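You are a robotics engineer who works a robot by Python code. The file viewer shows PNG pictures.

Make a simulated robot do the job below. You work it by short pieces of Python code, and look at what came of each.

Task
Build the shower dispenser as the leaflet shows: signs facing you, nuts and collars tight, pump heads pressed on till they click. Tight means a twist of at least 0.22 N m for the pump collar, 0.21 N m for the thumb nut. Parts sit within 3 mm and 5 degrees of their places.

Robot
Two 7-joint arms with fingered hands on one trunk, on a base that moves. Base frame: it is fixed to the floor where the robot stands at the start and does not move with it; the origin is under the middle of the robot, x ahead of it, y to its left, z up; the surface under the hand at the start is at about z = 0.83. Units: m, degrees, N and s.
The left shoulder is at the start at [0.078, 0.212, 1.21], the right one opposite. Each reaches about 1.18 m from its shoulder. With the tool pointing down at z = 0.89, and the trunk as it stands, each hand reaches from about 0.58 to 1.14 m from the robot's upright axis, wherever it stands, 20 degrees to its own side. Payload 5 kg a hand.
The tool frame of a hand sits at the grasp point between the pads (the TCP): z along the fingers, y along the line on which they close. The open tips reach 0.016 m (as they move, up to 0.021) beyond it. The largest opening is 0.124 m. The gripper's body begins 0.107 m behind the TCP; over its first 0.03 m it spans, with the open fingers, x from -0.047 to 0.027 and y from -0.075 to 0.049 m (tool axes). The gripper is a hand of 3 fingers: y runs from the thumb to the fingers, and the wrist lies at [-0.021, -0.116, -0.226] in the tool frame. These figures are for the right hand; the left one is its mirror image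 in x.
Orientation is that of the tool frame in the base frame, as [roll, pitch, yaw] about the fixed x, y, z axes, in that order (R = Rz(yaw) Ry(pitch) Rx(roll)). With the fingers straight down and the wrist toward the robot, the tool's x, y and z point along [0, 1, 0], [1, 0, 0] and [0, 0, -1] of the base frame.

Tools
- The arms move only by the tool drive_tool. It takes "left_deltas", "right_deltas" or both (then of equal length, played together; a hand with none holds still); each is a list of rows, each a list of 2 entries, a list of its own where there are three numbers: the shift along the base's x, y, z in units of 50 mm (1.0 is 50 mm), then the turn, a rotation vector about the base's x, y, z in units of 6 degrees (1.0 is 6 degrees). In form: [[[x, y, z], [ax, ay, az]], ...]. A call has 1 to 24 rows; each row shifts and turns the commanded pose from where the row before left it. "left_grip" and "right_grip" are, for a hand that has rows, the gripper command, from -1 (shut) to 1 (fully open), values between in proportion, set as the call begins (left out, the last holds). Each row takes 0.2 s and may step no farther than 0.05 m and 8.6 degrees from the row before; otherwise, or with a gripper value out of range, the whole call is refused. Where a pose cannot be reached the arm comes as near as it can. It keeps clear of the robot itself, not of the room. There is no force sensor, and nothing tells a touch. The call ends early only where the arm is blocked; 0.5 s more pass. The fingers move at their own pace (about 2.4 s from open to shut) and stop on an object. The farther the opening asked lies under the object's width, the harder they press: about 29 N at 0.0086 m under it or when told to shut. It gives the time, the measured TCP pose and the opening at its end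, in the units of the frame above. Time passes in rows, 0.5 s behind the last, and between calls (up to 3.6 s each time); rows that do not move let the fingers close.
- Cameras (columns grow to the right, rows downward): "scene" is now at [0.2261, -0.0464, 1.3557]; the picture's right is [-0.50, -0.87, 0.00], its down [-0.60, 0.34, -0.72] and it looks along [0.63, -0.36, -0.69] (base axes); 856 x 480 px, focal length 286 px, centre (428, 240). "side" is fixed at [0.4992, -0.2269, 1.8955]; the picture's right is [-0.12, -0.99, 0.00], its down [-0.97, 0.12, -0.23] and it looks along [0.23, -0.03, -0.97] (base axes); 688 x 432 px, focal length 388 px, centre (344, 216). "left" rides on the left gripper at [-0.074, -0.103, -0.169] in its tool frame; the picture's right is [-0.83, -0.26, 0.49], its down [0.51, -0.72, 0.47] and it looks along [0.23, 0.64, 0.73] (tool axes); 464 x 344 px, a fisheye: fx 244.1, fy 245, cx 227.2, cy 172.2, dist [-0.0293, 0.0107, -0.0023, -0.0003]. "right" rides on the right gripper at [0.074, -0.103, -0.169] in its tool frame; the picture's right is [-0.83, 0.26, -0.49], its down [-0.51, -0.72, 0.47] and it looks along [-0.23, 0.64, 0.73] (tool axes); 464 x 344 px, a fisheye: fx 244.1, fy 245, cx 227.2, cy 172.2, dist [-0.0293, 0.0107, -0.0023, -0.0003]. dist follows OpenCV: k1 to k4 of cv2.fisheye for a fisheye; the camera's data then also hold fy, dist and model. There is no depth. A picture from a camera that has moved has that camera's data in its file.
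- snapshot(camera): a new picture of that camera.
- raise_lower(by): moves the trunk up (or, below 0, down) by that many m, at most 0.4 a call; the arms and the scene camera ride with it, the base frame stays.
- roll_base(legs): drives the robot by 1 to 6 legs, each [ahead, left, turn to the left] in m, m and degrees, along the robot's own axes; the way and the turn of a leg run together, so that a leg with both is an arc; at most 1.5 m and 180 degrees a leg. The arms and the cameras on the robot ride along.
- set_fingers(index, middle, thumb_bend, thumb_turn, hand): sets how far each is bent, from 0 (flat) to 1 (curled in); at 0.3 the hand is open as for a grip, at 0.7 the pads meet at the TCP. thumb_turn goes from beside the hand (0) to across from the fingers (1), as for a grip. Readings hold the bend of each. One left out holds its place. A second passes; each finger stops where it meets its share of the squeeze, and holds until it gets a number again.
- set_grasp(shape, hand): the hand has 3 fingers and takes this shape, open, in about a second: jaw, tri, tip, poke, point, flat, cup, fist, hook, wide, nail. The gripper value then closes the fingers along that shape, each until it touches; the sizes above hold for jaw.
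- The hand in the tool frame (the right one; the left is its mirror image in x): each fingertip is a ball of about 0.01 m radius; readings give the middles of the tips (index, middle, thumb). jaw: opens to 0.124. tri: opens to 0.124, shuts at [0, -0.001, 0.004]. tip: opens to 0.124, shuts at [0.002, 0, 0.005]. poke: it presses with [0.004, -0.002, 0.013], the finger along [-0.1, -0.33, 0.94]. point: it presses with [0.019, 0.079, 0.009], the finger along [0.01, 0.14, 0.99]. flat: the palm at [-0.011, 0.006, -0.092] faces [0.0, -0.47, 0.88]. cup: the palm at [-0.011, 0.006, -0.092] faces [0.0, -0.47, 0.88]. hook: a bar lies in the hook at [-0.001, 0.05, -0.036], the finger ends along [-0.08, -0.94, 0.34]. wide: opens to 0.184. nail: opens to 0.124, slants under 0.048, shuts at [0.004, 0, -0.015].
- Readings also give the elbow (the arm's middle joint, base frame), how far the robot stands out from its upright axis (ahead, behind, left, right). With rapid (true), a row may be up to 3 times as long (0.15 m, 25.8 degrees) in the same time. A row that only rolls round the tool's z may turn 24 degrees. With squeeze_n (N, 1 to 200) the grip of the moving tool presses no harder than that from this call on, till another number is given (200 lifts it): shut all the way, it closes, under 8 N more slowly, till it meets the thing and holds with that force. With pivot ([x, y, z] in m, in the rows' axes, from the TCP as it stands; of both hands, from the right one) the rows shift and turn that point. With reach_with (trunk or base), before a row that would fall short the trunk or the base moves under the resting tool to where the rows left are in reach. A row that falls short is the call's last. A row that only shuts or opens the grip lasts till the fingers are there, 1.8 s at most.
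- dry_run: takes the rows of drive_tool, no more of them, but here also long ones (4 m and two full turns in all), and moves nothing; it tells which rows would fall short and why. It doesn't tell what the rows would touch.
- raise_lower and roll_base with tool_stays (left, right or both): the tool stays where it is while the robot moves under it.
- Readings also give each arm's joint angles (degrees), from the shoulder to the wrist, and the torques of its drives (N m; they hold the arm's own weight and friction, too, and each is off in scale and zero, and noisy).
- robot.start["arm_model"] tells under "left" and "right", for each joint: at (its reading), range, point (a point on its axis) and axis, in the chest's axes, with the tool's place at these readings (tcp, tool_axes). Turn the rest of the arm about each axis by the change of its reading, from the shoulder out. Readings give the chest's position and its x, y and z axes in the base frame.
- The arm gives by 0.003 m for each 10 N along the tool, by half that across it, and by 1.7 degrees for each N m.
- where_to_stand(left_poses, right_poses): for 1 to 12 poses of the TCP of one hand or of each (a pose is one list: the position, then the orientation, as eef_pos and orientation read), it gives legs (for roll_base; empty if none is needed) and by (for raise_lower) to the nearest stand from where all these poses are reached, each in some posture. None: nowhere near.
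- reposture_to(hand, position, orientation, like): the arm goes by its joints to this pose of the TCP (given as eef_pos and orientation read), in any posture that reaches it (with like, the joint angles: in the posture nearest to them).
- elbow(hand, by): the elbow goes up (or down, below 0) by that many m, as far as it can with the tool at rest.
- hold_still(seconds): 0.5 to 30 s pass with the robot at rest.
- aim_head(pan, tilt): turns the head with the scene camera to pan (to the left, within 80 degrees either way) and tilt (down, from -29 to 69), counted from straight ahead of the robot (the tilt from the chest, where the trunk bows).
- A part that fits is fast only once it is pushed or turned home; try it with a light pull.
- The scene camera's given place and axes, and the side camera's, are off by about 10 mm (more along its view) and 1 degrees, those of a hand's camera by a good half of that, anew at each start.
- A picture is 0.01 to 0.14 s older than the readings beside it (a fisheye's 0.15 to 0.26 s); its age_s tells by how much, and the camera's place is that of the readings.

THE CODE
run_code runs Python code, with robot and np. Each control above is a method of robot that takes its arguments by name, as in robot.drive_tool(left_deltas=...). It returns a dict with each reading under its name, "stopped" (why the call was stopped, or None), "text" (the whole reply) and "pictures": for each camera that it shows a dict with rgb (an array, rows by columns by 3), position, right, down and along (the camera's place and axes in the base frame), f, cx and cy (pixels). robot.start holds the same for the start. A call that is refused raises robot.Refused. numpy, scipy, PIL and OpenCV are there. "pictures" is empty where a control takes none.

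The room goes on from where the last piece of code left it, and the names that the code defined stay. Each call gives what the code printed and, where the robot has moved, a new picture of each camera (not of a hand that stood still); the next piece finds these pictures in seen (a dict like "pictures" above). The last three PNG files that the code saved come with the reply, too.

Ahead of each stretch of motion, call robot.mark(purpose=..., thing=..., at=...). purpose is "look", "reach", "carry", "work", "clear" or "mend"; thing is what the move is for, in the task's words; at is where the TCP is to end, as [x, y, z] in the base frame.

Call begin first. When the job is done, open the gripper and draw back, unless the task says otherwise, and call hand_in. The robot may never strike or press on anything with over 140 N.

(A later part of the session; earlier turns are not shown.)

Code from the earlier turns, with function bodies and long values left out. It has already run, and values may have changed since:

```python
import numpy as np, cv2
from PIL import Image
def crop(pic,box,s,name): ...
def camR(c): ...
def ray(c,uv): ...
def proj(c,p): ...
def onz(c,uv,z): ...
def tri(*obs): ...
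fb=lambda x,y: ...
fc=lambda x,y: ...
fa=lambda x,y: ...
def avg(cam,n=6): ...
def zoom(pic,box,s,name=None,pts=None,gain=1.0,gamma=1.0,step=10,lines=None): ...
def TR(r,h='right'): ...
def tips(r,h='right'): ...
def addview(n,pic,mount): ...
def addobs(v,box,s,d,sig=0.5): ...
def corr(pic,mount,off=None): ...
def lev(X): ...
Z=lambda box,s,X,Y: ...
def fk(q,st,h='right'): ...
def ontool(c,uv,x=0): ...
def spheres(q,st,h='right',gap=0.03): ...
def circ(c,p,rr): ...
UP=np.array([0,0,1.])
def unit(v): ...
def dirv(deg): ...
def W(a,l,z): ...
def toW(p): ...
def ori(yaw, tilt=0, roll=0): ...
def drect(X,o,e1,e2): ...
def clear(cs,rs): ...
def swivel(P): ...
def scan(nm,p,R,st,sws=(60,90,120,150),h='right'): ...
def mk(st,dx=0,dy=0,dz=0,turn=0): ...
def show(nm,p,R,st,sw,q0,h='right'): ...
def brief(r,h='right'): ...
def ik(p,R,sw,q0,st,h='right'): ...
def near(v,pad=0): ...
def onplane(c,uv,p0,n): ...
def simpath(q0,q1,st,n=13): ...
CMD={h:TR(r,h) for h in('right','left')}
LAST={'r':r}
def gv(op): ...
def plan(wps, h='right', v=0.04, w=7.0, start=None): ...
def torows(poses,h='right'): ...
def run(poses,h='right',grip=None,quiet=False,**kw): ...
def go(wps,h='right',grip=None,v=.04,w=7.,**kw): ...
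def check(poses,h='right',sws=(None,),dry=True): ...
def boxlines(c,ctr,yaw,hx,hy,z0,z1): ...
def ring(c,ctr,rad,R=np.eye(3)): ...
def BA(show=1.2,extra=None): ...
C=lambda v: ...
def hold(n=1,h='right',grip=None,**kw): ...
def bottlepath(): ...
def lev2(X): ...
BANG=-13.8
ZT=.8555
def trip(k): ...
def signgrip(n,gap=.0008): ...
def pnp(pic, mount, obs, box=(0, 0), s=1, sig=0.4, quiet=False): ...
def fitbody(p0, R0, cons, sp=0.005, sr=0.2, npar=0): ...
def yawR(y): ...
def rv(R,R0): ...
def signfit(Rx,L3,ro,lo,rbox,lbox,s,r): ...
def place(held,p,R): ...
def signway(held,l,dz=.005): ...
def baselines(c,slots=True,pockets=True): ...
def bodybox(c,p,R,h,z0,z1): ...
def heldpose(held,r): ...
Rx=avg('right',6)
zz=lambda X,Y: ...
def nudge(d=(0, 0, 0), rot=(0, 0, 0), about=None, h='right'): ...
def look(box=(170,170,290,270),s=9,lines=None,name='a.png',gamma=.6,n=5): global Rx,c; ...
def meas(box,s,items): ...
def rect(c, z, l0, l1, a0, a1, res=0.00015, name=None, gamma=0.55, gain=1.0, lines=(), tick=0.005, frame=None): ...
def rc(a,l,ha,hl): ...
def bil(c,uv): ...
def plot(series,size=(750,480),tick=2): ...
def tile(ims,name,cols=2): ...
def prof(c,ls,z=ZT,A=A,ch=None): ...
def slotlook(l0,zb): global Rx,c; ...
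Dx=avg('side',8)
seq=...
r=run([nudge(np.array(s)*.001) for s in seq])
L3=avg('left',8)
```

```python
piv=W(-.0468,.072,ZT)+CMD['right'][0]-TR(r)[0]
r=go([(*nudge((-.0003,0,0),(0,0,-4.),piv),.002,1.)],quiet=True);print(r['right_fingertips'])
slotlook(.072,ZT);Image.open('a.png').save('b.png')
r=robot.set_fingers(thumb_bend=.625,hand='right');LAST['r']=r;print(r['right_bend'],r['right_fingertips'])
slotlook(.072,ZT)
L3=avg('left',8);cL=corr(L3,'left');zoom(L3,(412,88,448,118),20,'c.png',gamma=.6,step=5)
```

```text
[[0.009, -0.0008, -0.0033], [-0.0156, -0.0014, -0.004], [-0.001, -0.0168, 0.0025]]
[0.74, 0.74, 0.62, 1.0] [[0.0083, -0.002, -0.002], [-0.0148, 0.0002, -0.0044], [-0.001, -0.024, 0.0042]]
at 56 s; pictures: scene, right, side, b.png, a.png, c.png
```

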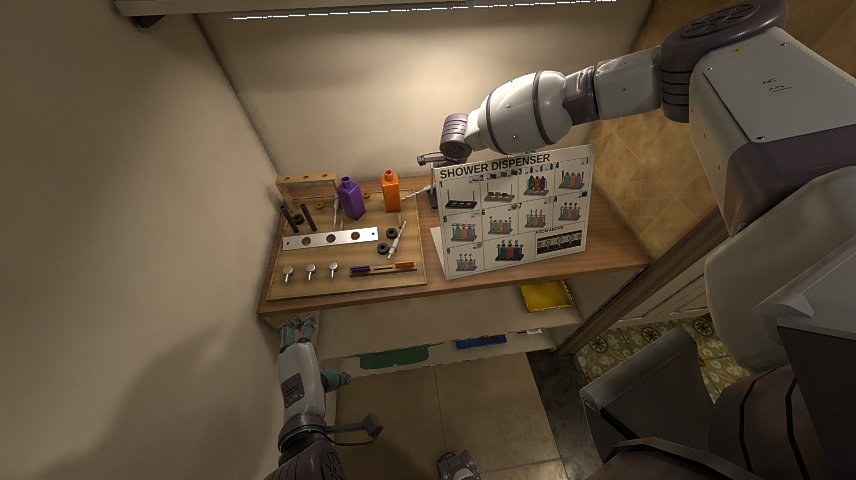

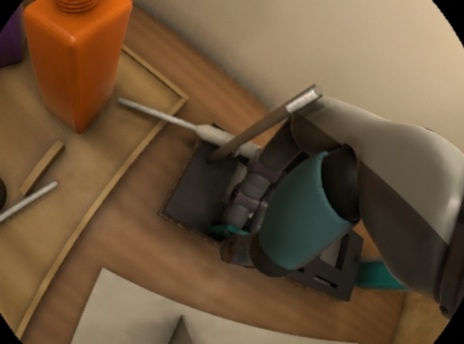

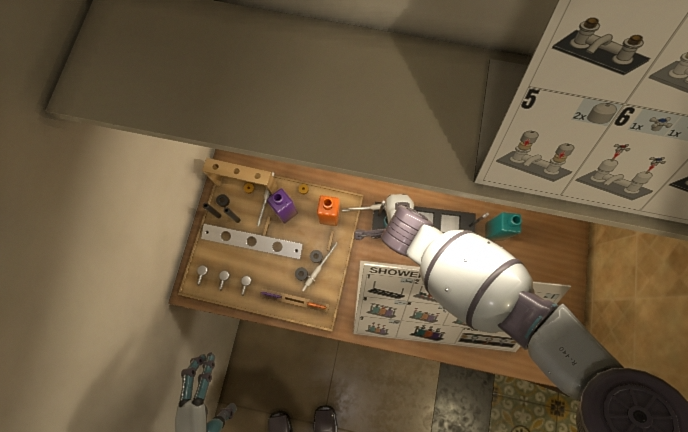

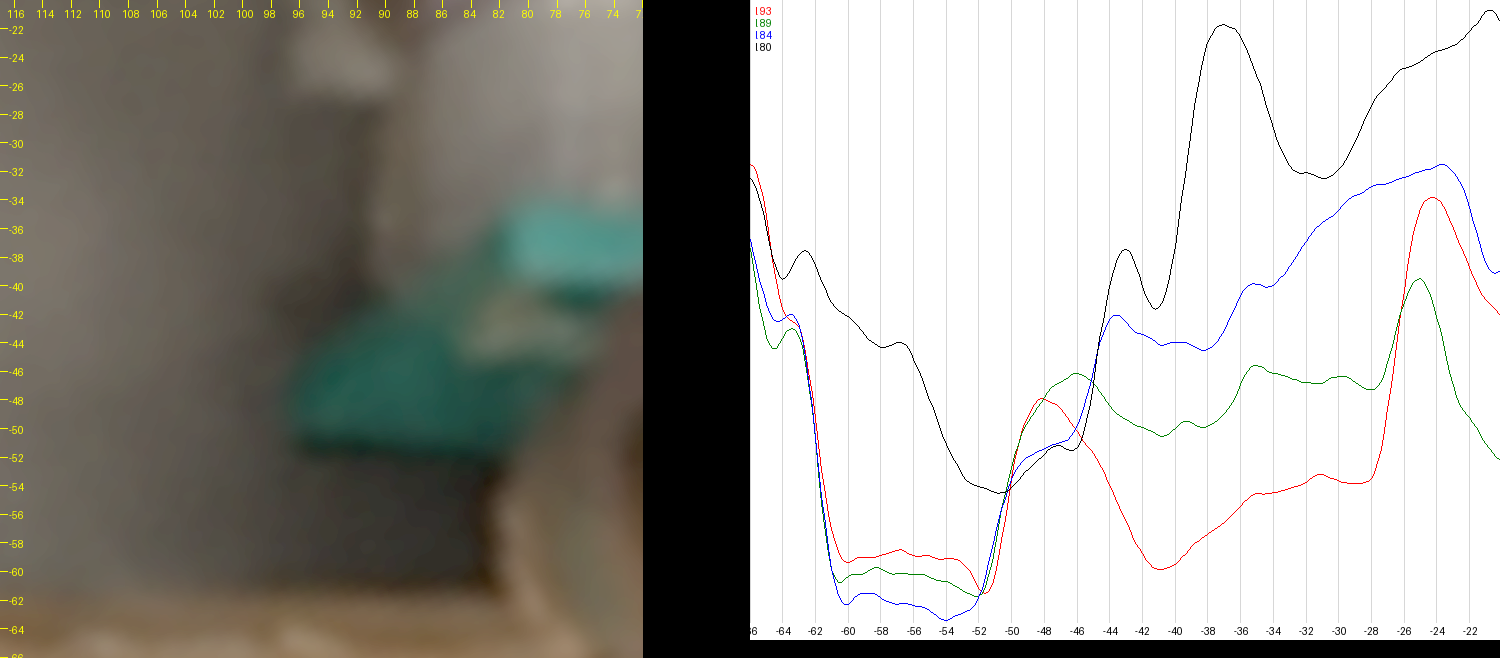

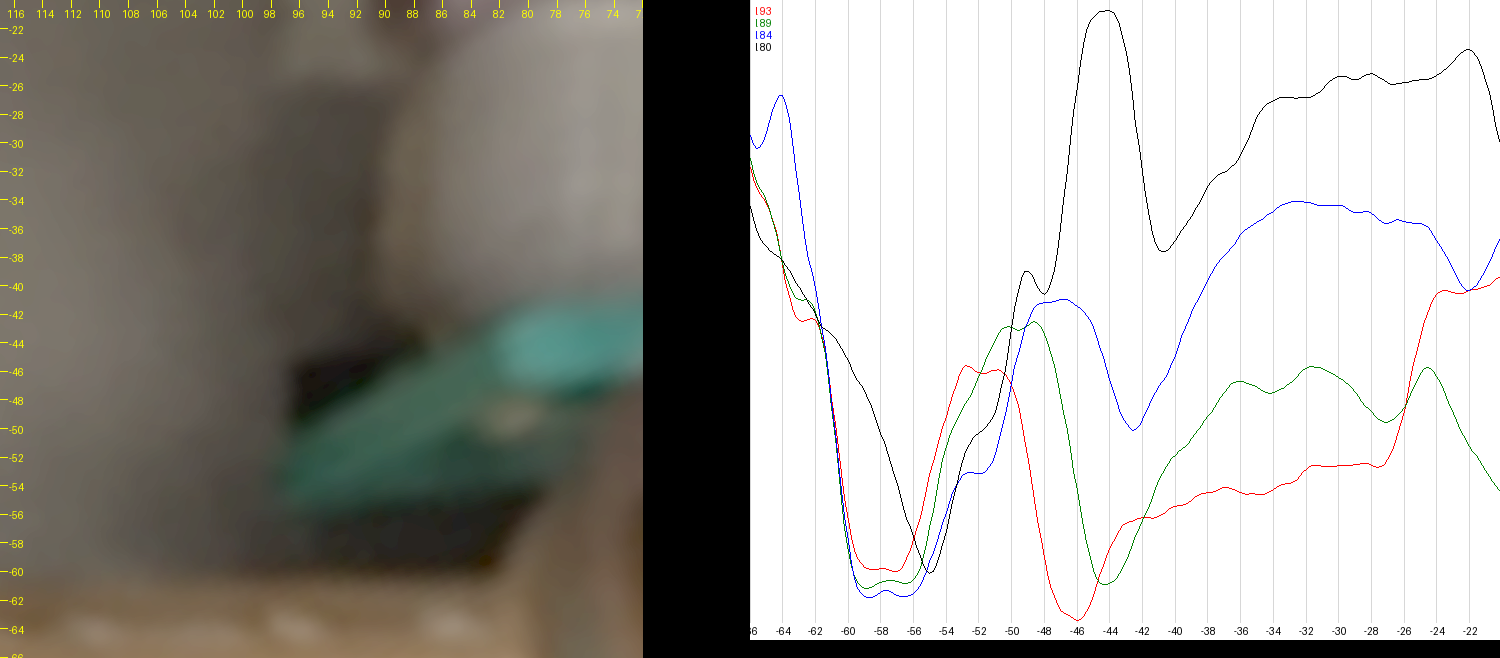

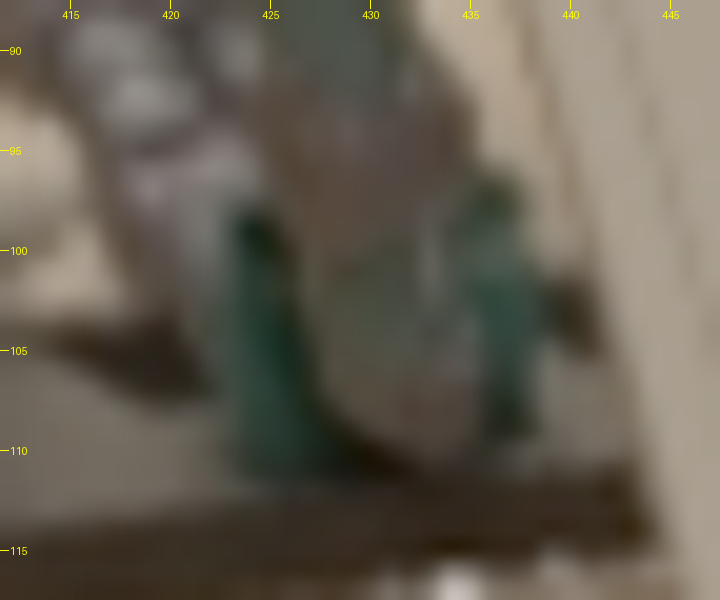

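```python
robot.mark(purpose="mend",thing="teal sign",at=(CMD['right'][0]+UP*.011).tolist())
r=go([(*nudge((.0005,0,.011)),.005)],quiet=True,squeeze_n=15)
L3=avg('left',6);i0=zoom(L3,(412,85,448,118),18,None,gamma=.6,step=5)
r=robot.set_fingers(thumb_bend=.8,hand='right');LAST['r']=r;print(r['right_bend'],r['right_fingertips'])
r=go([(*nudge((0,0,.005)),.004)]);print(r['right_fingertips'])
slotlook(.072,ZT)
L3=avg('left',8);cL=corr(L3,'left');tile([i0,zoom(L3,(412,85,448,118),18,None,gamma=.6,step=5)],'c.png')
zoom(Rx,(195,200,255,250),18,'b.png',gamma=.55,gain=1.3,step=5)
```

```text
[0.74, 0.74, 0.65, 1.0] [[0.0075, -0.0008, -0.0015], [-0.0153, -0.0008, -0.0046], [0.0007, -0.0204, 0.0038]]
stopped: None | t 58.8 | pos [0.7026, -0.3953, 0.8888] [-165.6, 5.9, 76.7] gap 0.0071 bend [0.74, 0.74, 0.65, 1.0]
  q [100.3, 53.3, -121.7, 90.4, -116.1, 51.8, -115.8] elbow [0.3227, -0.5765, 1.3635] chest [-0.0084, -0.0001, 1.3743] pitch 8.9
  clear {'leaf': 0.024, 'back': 0.088} sw 114
  off cmd mm [-0.3  0.8  0.6] deg [-0.12  0.3   0.02]
[[0.0075, -0.0008, -0.0015], [-0.0148, -0.0011, -0.0055], [-0.0003, -0.0206, 0.0037]]
at 59 s; pictures: scene, right, side, a.png, c.png, b.png
```

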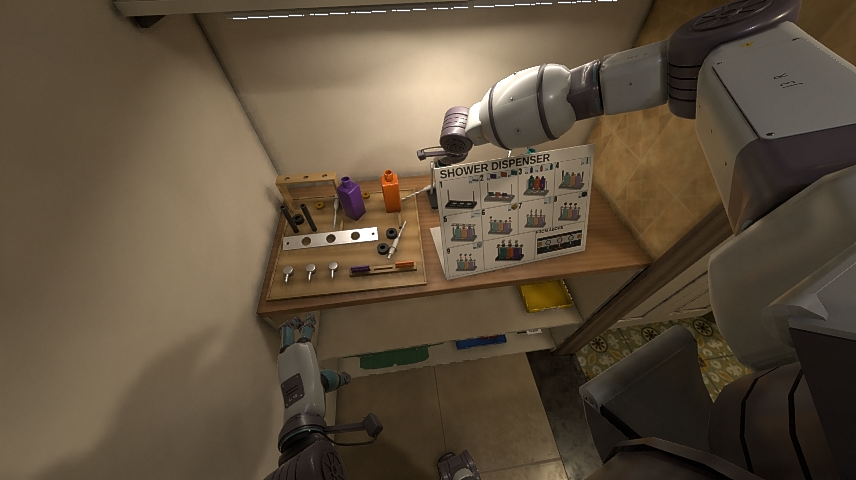

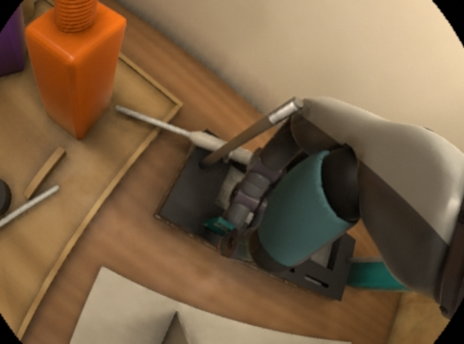

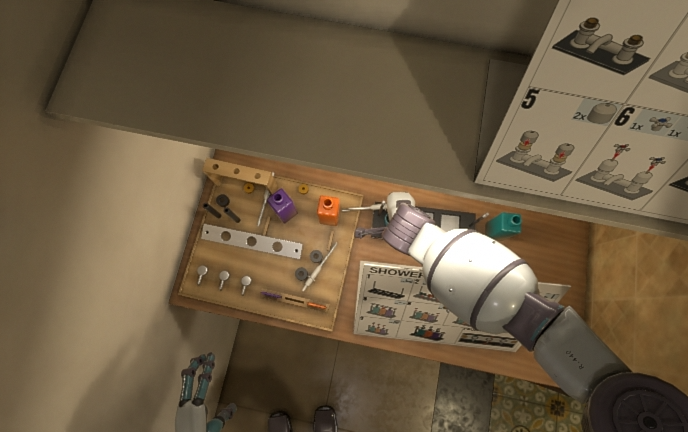

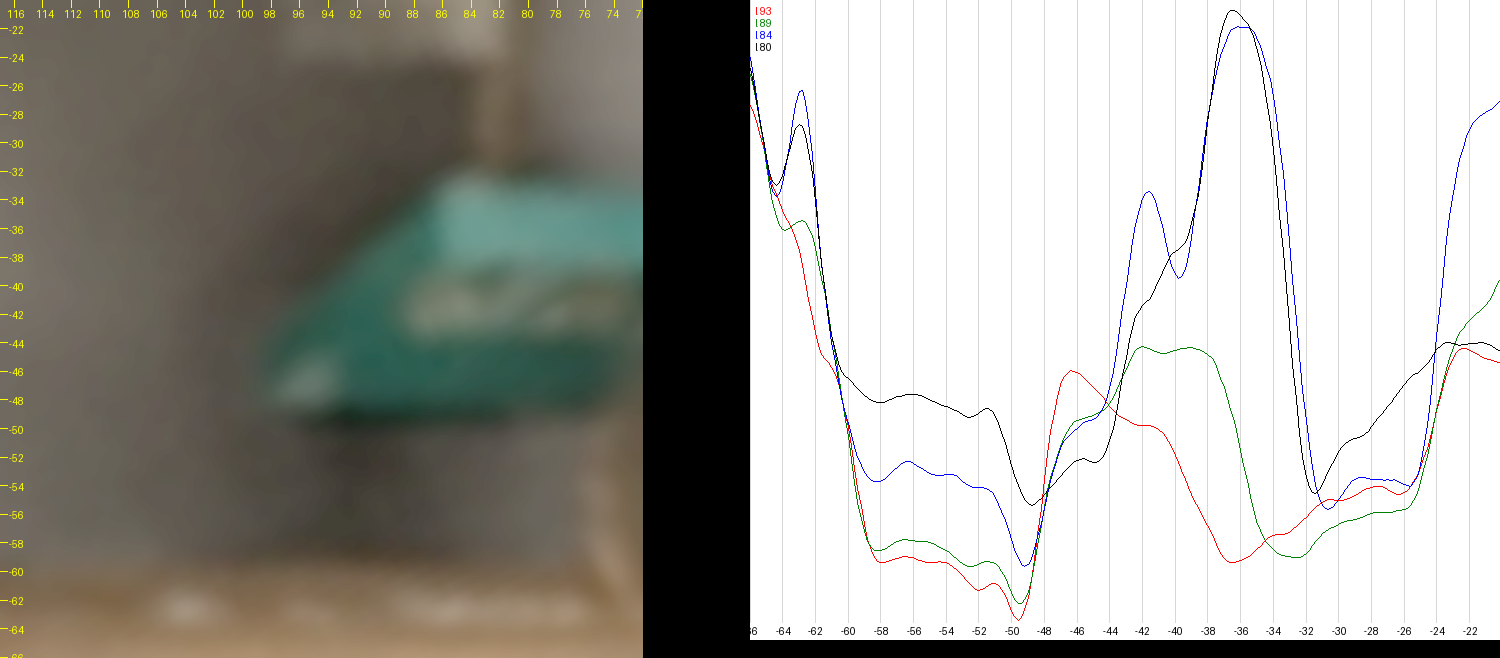

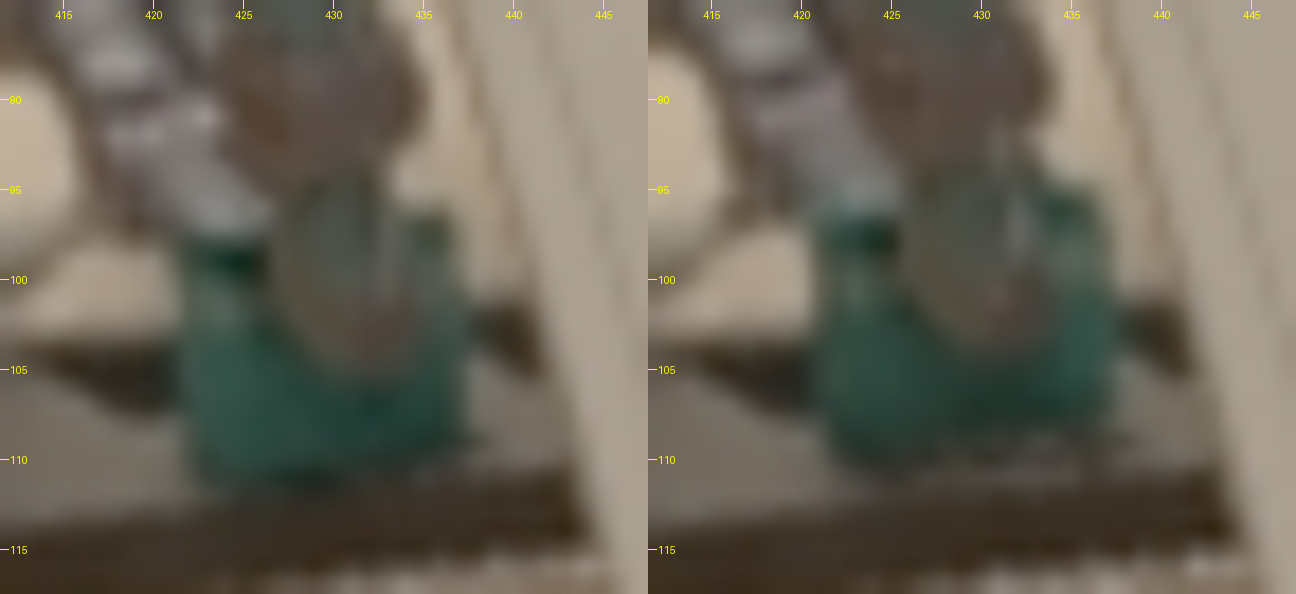

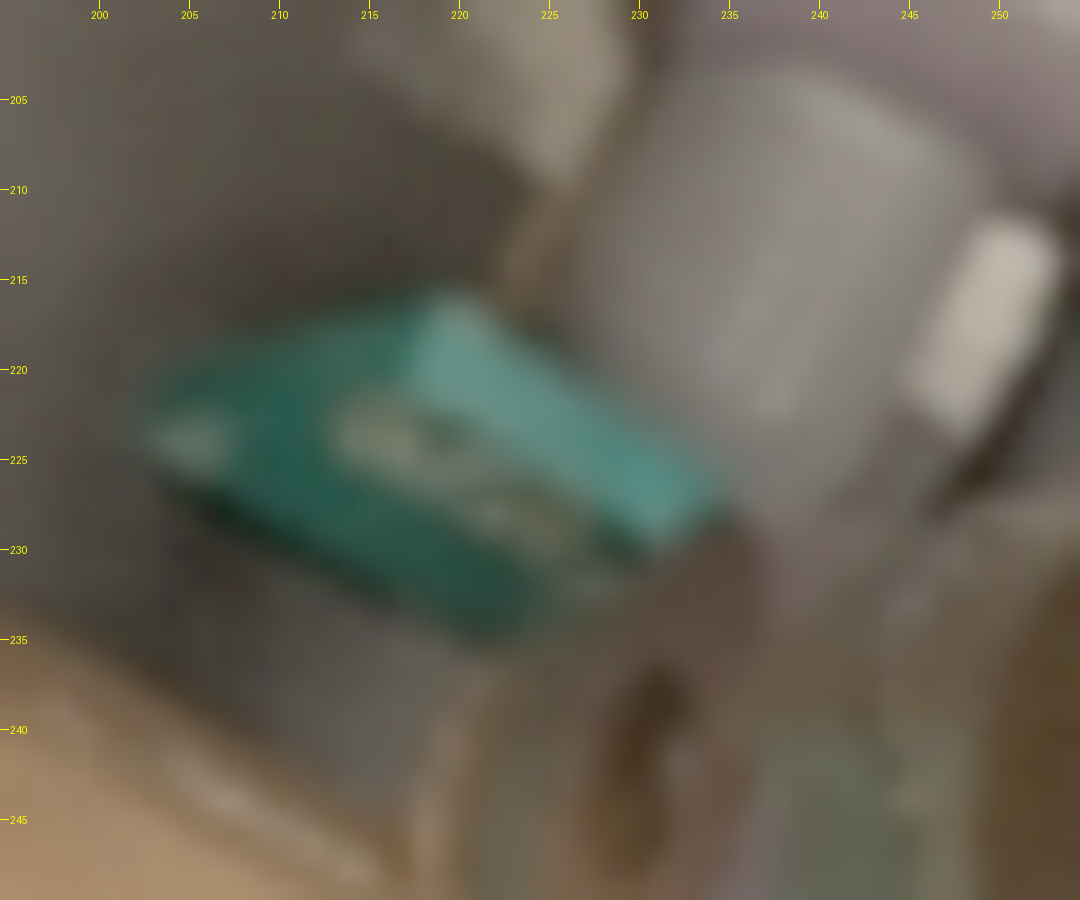

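```python
robot.mark(purpose="carry",thing="teal sign",at=(CMD['right'][0]-UP*.012).tolist())
piv=W(-.0435,.0994,ZT+.0015)+CMD['right'][0]-TR(r)[0]
rot=(-1.5,11,.7)
A_=nudge((-.0027,-.0046,.0015),rot,piv);B_=nudge((-.0027,-.0046,-.0024),rot,piv);C_=nudge((.001,-.0046,-.0038),rot,piv)
ps=plan([(*nudge((0,-.001,.0015)),.004),(*A_,.006,4),(*B_,.002),(*C_,.0015)]);check(ps,dry=False)
piv=piv+yawR(BANG)@[.001,-.0046,-.0038]
r=run(ps);print(r['right_fingertips'])
slotlook(.072,ZT)
L3=avg('left',8);zoom(L3,(412,85,448,118),18,'c.png',gamma=.6,step=5)
```

```text
check sw None n 10 end q [  99.   49. -121.   80.  -99.   57. -131.] sw 115 err 0.0 {'leaf': (0.026, 0), 'back': (0.066, 9)}
stopped: None | t 61.0 | pos [0.708, -0.3999, 0.8832] [-154.8, 7.2, 78.2] gap 0.0071 bend [0.74, 0.74, 0.65, 1.0]
  q [98.8, 48.6, -120.2, 80.3, -100.2, 57.1, -130.6] elbow [0.3523, -0.5498, 1.3526] chest [-0.0082, -0.0001, 1.3743] pitch 8.9
  clear {'leaf': 0.052, 'shelf': 0.086, 'back': 0.067, 'top': 0.097} sw 115
  off cmd mm [-1.1  1.5 -0.1] deg [-0.25  0.02 -0.38]
[[0.0075, -0.0008, -0.0015], [-0.0148, -0.0011, -0.0055], [-0.0003, -0.0206, 0.0037]]
at 61 s; pictures: scene, right, side, a.png, c.png
```

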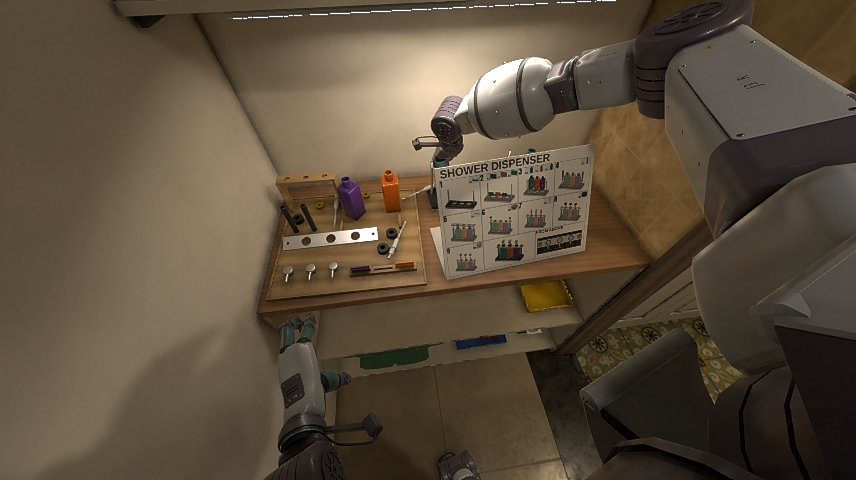

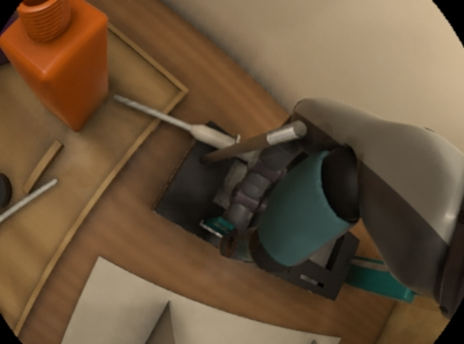

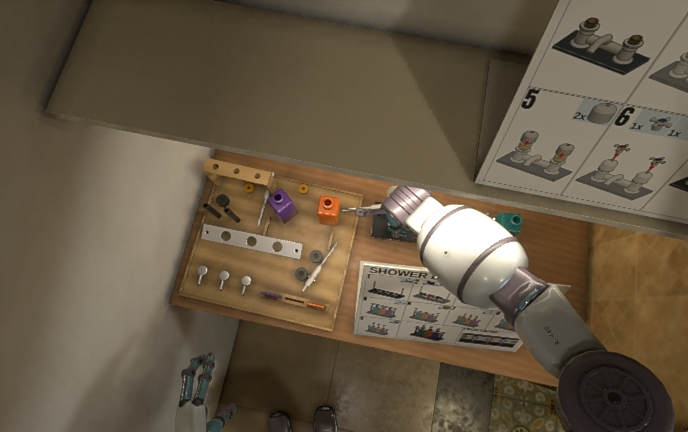

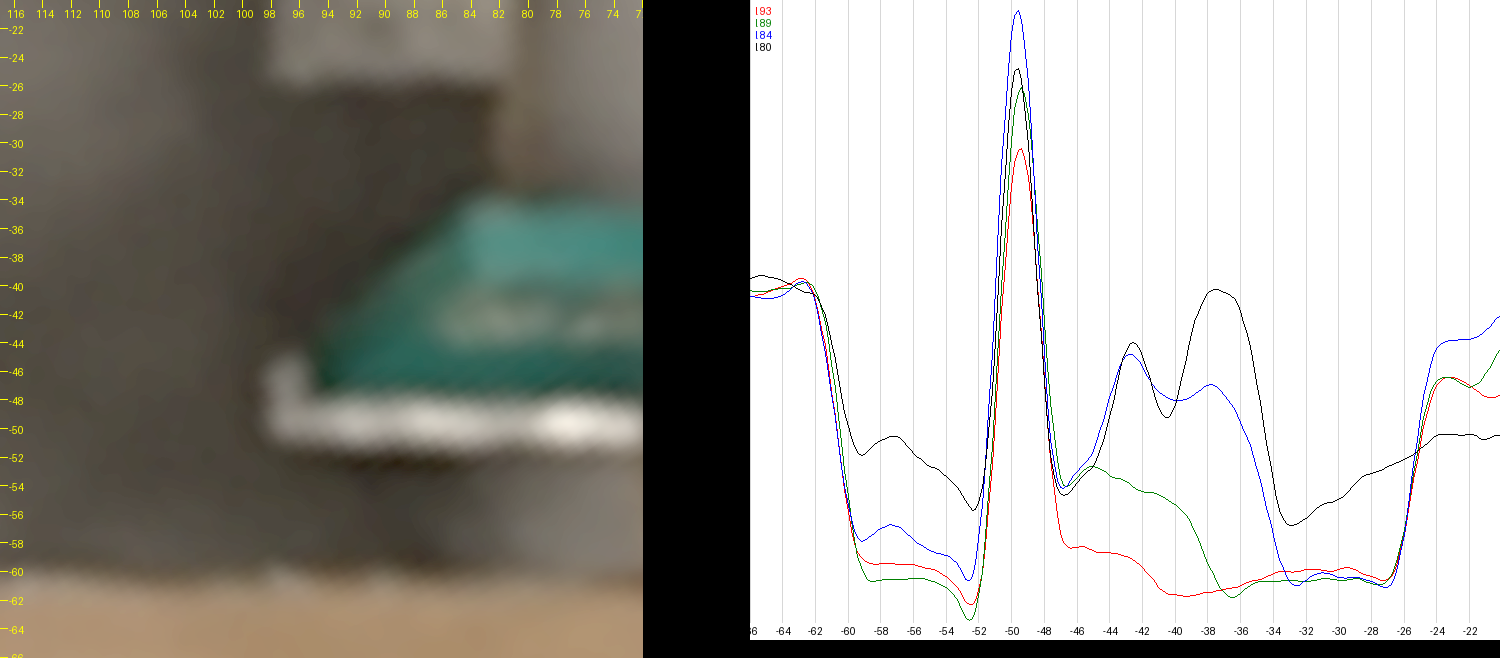

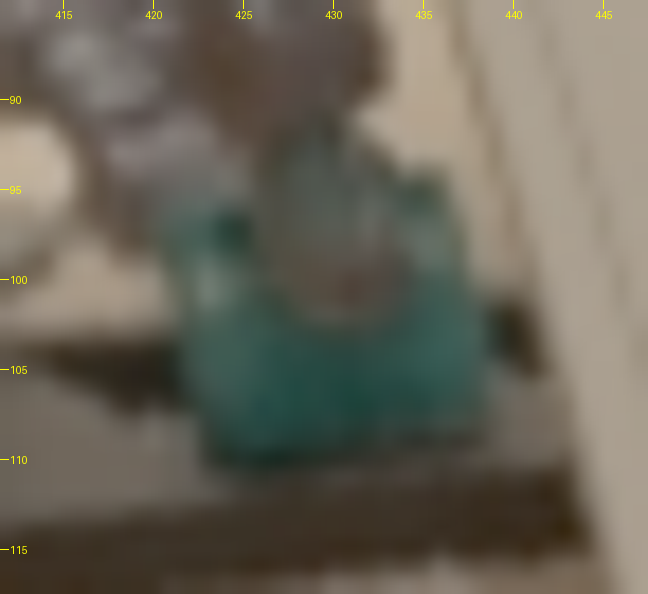

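```python
ps=plan([(*nudge((-.0033,.0012,.0003)),.002),(*nudge((-.0033,.0012,-.0013)),.0012),(*nudge((-.0022,.0012,-.003)),.0012)])
piv=piv+yawR(BANG)@[-.0022,.0012,-.003]
r=run(ps);print(r['right_fingertips'])
slotlook(.072,ZT)
L3=avg('left',8);zoom(L3,(412,85,448,118),18,'c.png',gamma=.6,step=5)
```

```text
stopped: None | t 62.6 | pos [0.7059, -0.3987, 0.883] [-154.8, 7.2, 78.2] gap 0.0066 bend [0.74, 0.75, 0.65, 1.0]
  q [98.7, 48.6, -120.2, 80.5, -100.4, 57.1, -130.4] elbow [0.3503, -0.5497, 1.3554] chest [-0.0086, -0.0002, 1.3743] pitch 8.8
  clear {'leaf': 0.05, 'shelf': 0.087, 'back': 0.069, 'top': 0.096} sw 115
  off cmd mm [-1.3  1.   2.7] deg [-0.25  0.02 -0.38]
[[0.007, -0.0024, -0.0022], [-0.015, -0.0023, -0.006], [-0.0002, -0.0202, 0.0035]]
at 63 s; pictures: scene, side, a.png, c.png
```

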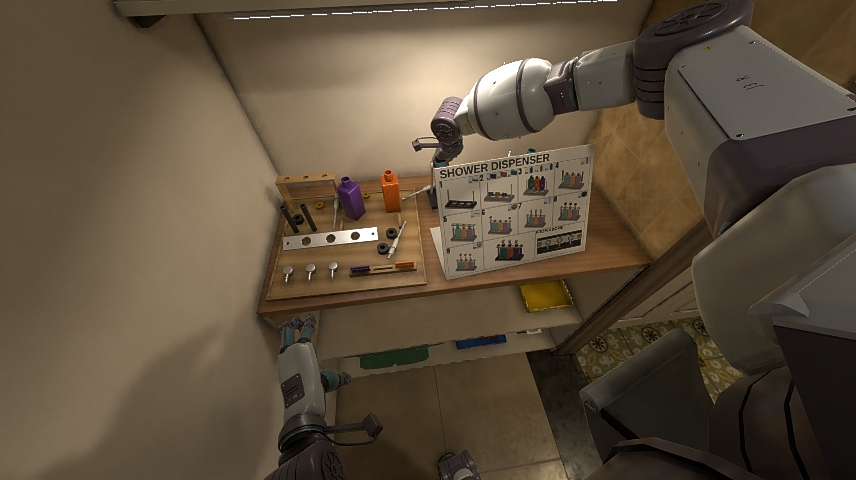

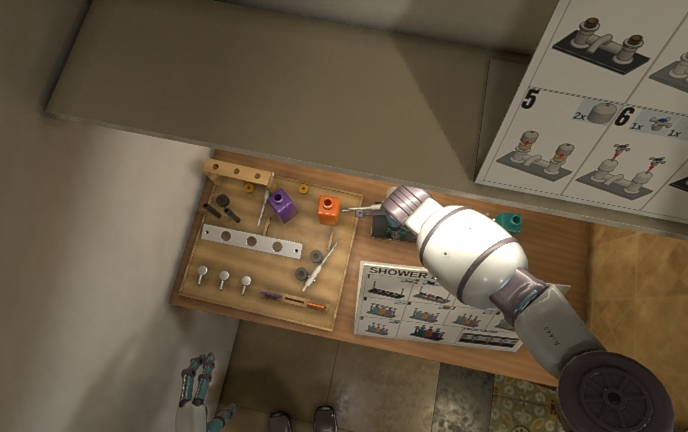

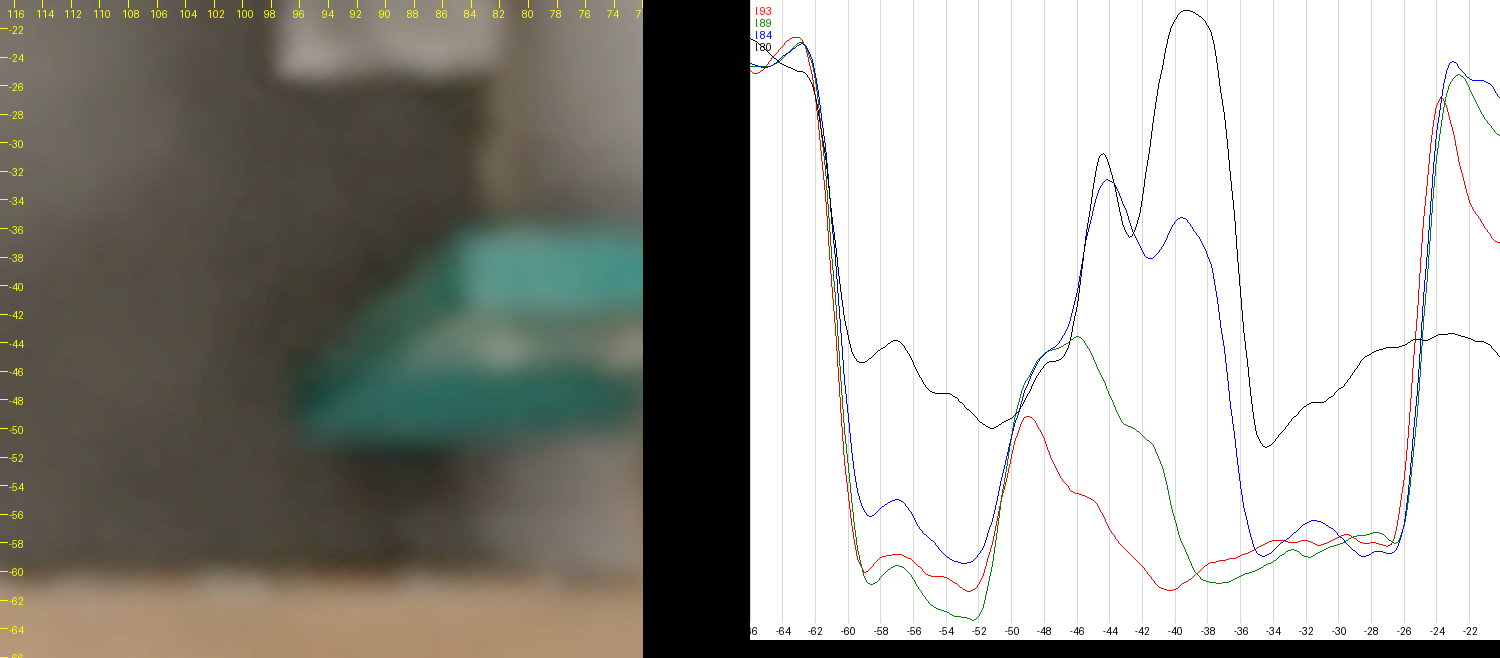

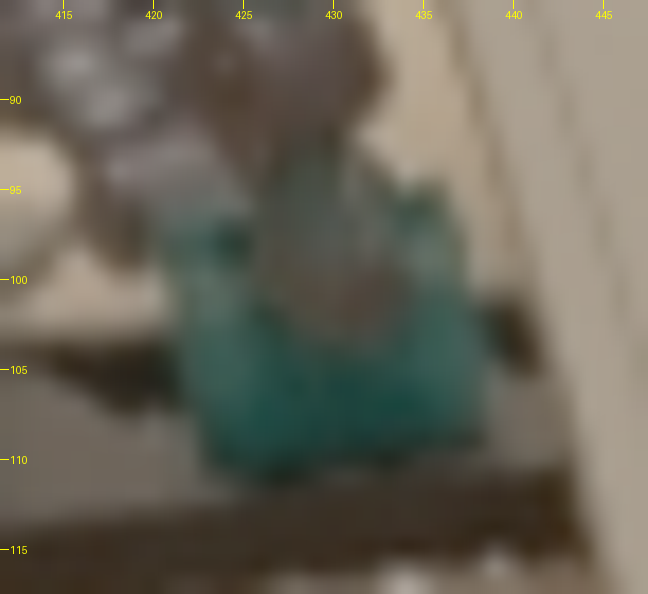

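```python
ps=plan([(*nudge((.0017,.0006,-.0003)),.0007)])
piv=piv+yawR(BANG)@[.0017,.0006,-.0003]
r=run(ps);print(r['right_fingertips'])
slotlook(.072,ZT)
L3=avg('left',8);zoom(L3,(412,85,448,118),18,'c.png',gamma=.6,step=5)
```

```text
stopped: None | t 63.7 | pos [0.7088, -0.3996, 0.8808] [-154.7, 7.2, 78.2] gap 0.0067 bend [0.74, 0.75, 0.65, 1.0]
  q [98.6, 48.5, -120.1, 80.1, -100.2, 57.1, -130.7] elbow [0.3502, -0.5531, 1.3527] chest [-0.0087, -0.0002, 1.3743] pitch 8.8
  clear {'leaf': 0.051, 'shelf': 0.087, 'back': 0.067, 'top': 0.096} sw 115
  off cmd mm [-0.2 -0.1  0.8] deg [-0.23  0.12 -0.39]
[[0.007, -0.0024, -0.0022], [-0.015, -0.0023, -0.006], [-0.0002, -0.0202, 0.0035]]
at 64 s; pictures: scene, side, a.png, c.png
```

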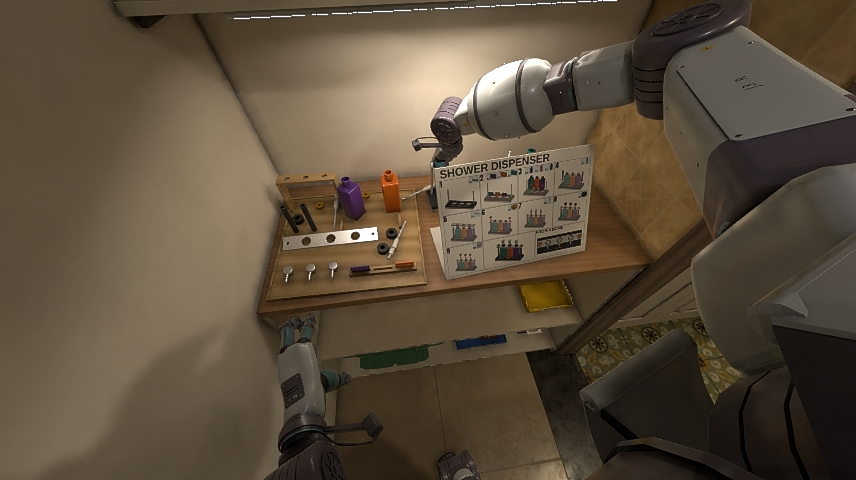

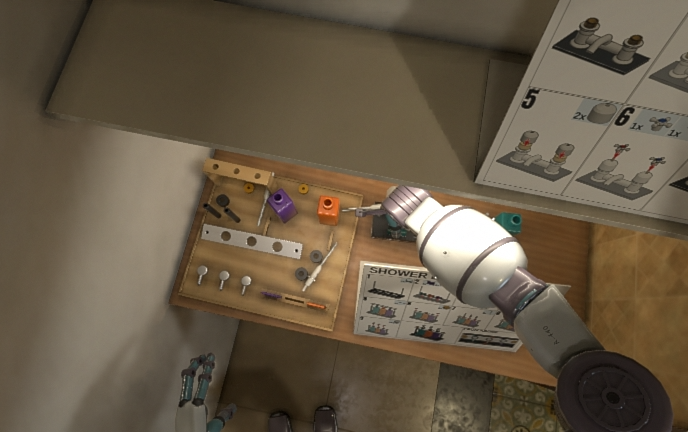

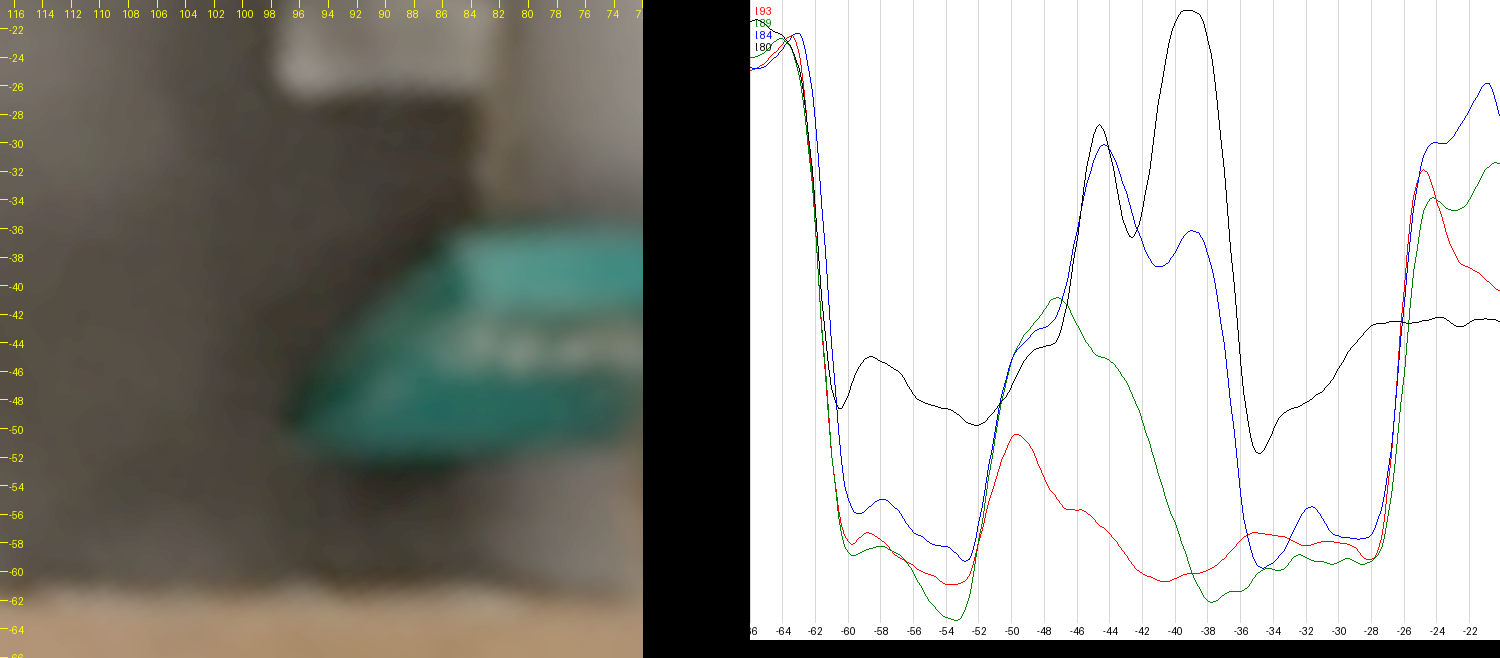

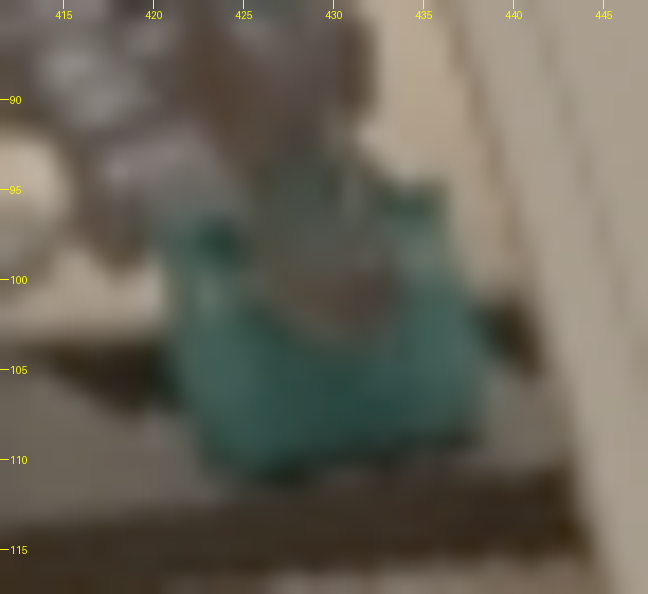

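```python
ps=plan([(*nudge((0,0,.0013)),.0007)])
piv=piv+UP*.0013
r=run(ps);print(r['right_fingertips'],r['right_joint torques'])
slotlook(.072,ZT)
```

```text
stopped: None | t 64.4 | pos [0.7089, -0.3992, 0.8813] [-154.7, 7.2, 78.3] gap 0.0067 bend [0.74, 0.75, 0.65, 1.0]
  q [98.6, 48.5, -120.1, 80.2, -100.2, 57.1, -130.6] elbow [0.3502, -0.5531, 1.3527] chest [-0.0085, -0.0002, 1.3742] pitch 8.9
  clear {'leaf': 0.05, 'shelf': 0.087, 'back': 0.068, 'top': 0.095} sw 115
  off cmd mm [-0.1  0.3 -0. ] deg [-0.23  0.12 -0.29]
[[0.007, -0.0024, -0.0022], [-0.015, -0.0023, -0.006], [-0.0002, -0.0202, 0.0035]] [39.64, -1.25, 10.88, -2.5, 0.18, -0.18, 0.5]
at 64 s; pictures: scene, side, a.png
```

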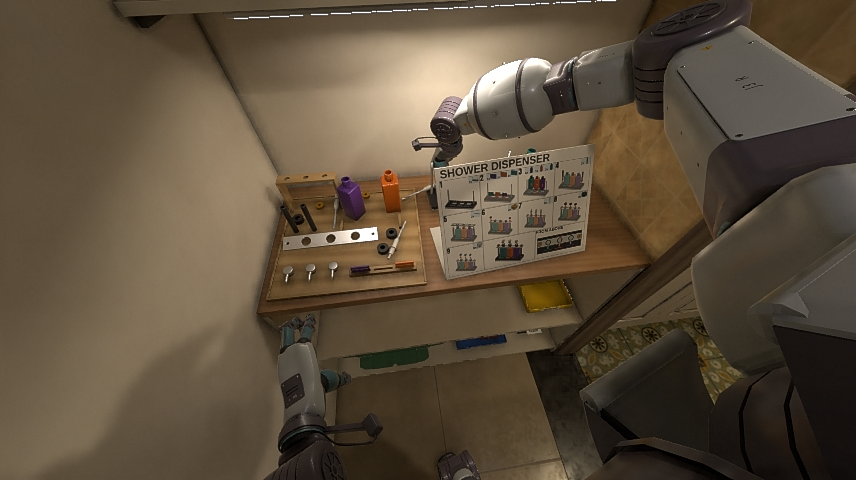

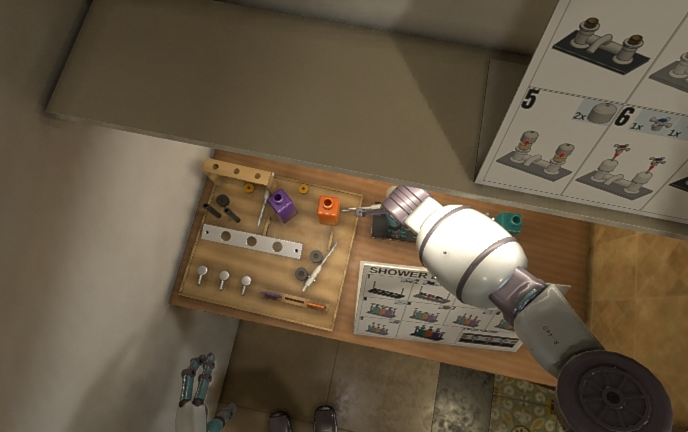

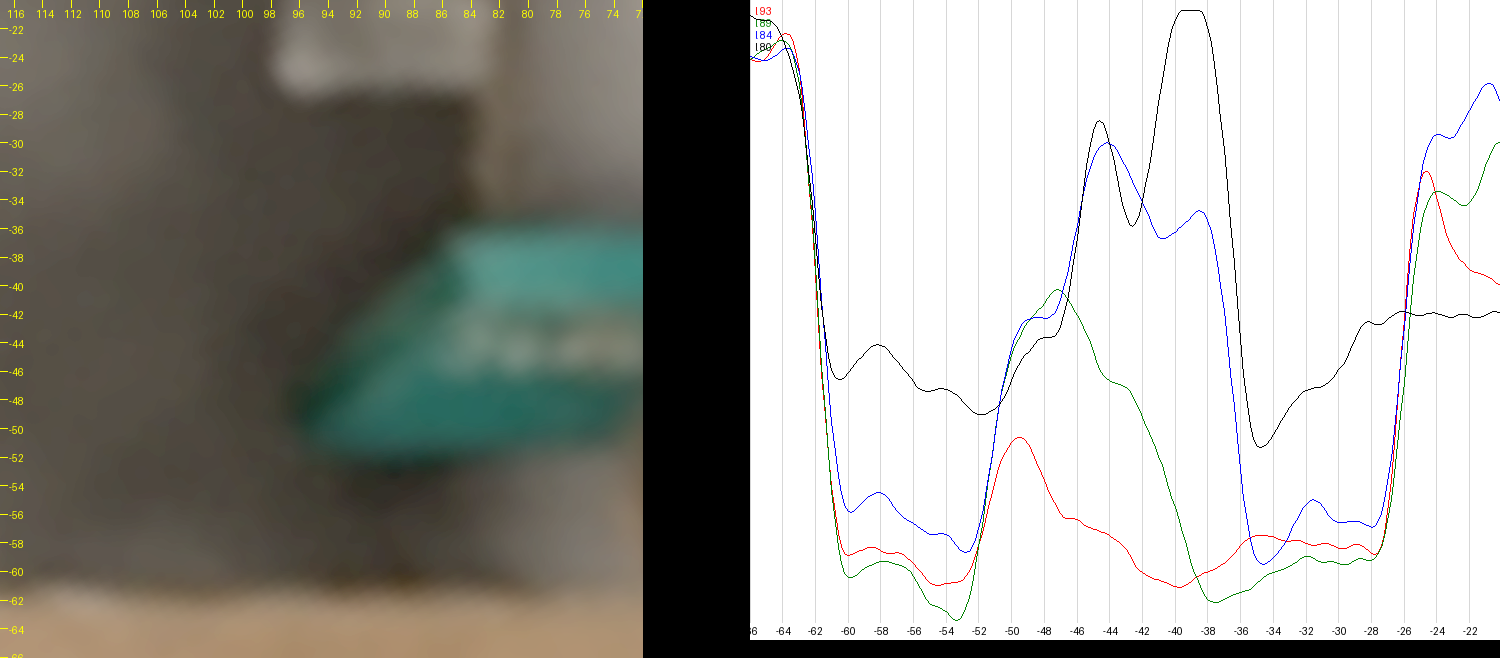

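```python
piv=W(-.046,.0965,ZT)+CMD['right'][0]-TR(r)[0]
ps=plan([(*nudge((.0003,.0002,-.0008),(.5,-8,0),piv),.002,2.5),(*nudge((0,.0002,-.0035),(2,-11,0),piv),.0015,2)])
r=run(ps);print(r['right_fingertips'],r['right_joint torques'])
slotlook(.072,ZT)
L3=avg('left',8);zoom(L3,(412,85,448,118),18,'c.png',gamma=.6,step=5)
```

```text
stopped: None | t 66.1 | pos [0.7025, -0.3986, 0.8825] [-165.6, 5.6, 77.5] gap 0.0068 bend [0.74, 0.75, 0.65, 1.0]
  q [100.0, 53.1, -122.3, 89.5, -115.6, 50.2, -116.9] elbow [0.3234, -0.5747, 1.3575] chest [-0.0098, 0.0006, 1.3754] pitch 8.8
  clear {'leaf': 0.023, 'back': 0.087} sw 115
  off cmd mm [-1.3  0.4  3. ] deg [-0.24  0.35  0.08]
[[0.007, -0.0024, -0.0022], [-0.015, -0.0023, -0.006], [-0.0011, -0.0207, 0.0042]] [34.34, -5.13, 10.26, -0.38, 0.41, -0.5, 0.49]
at 66 s; pictures: scene, right, side, a.png, c.png
```

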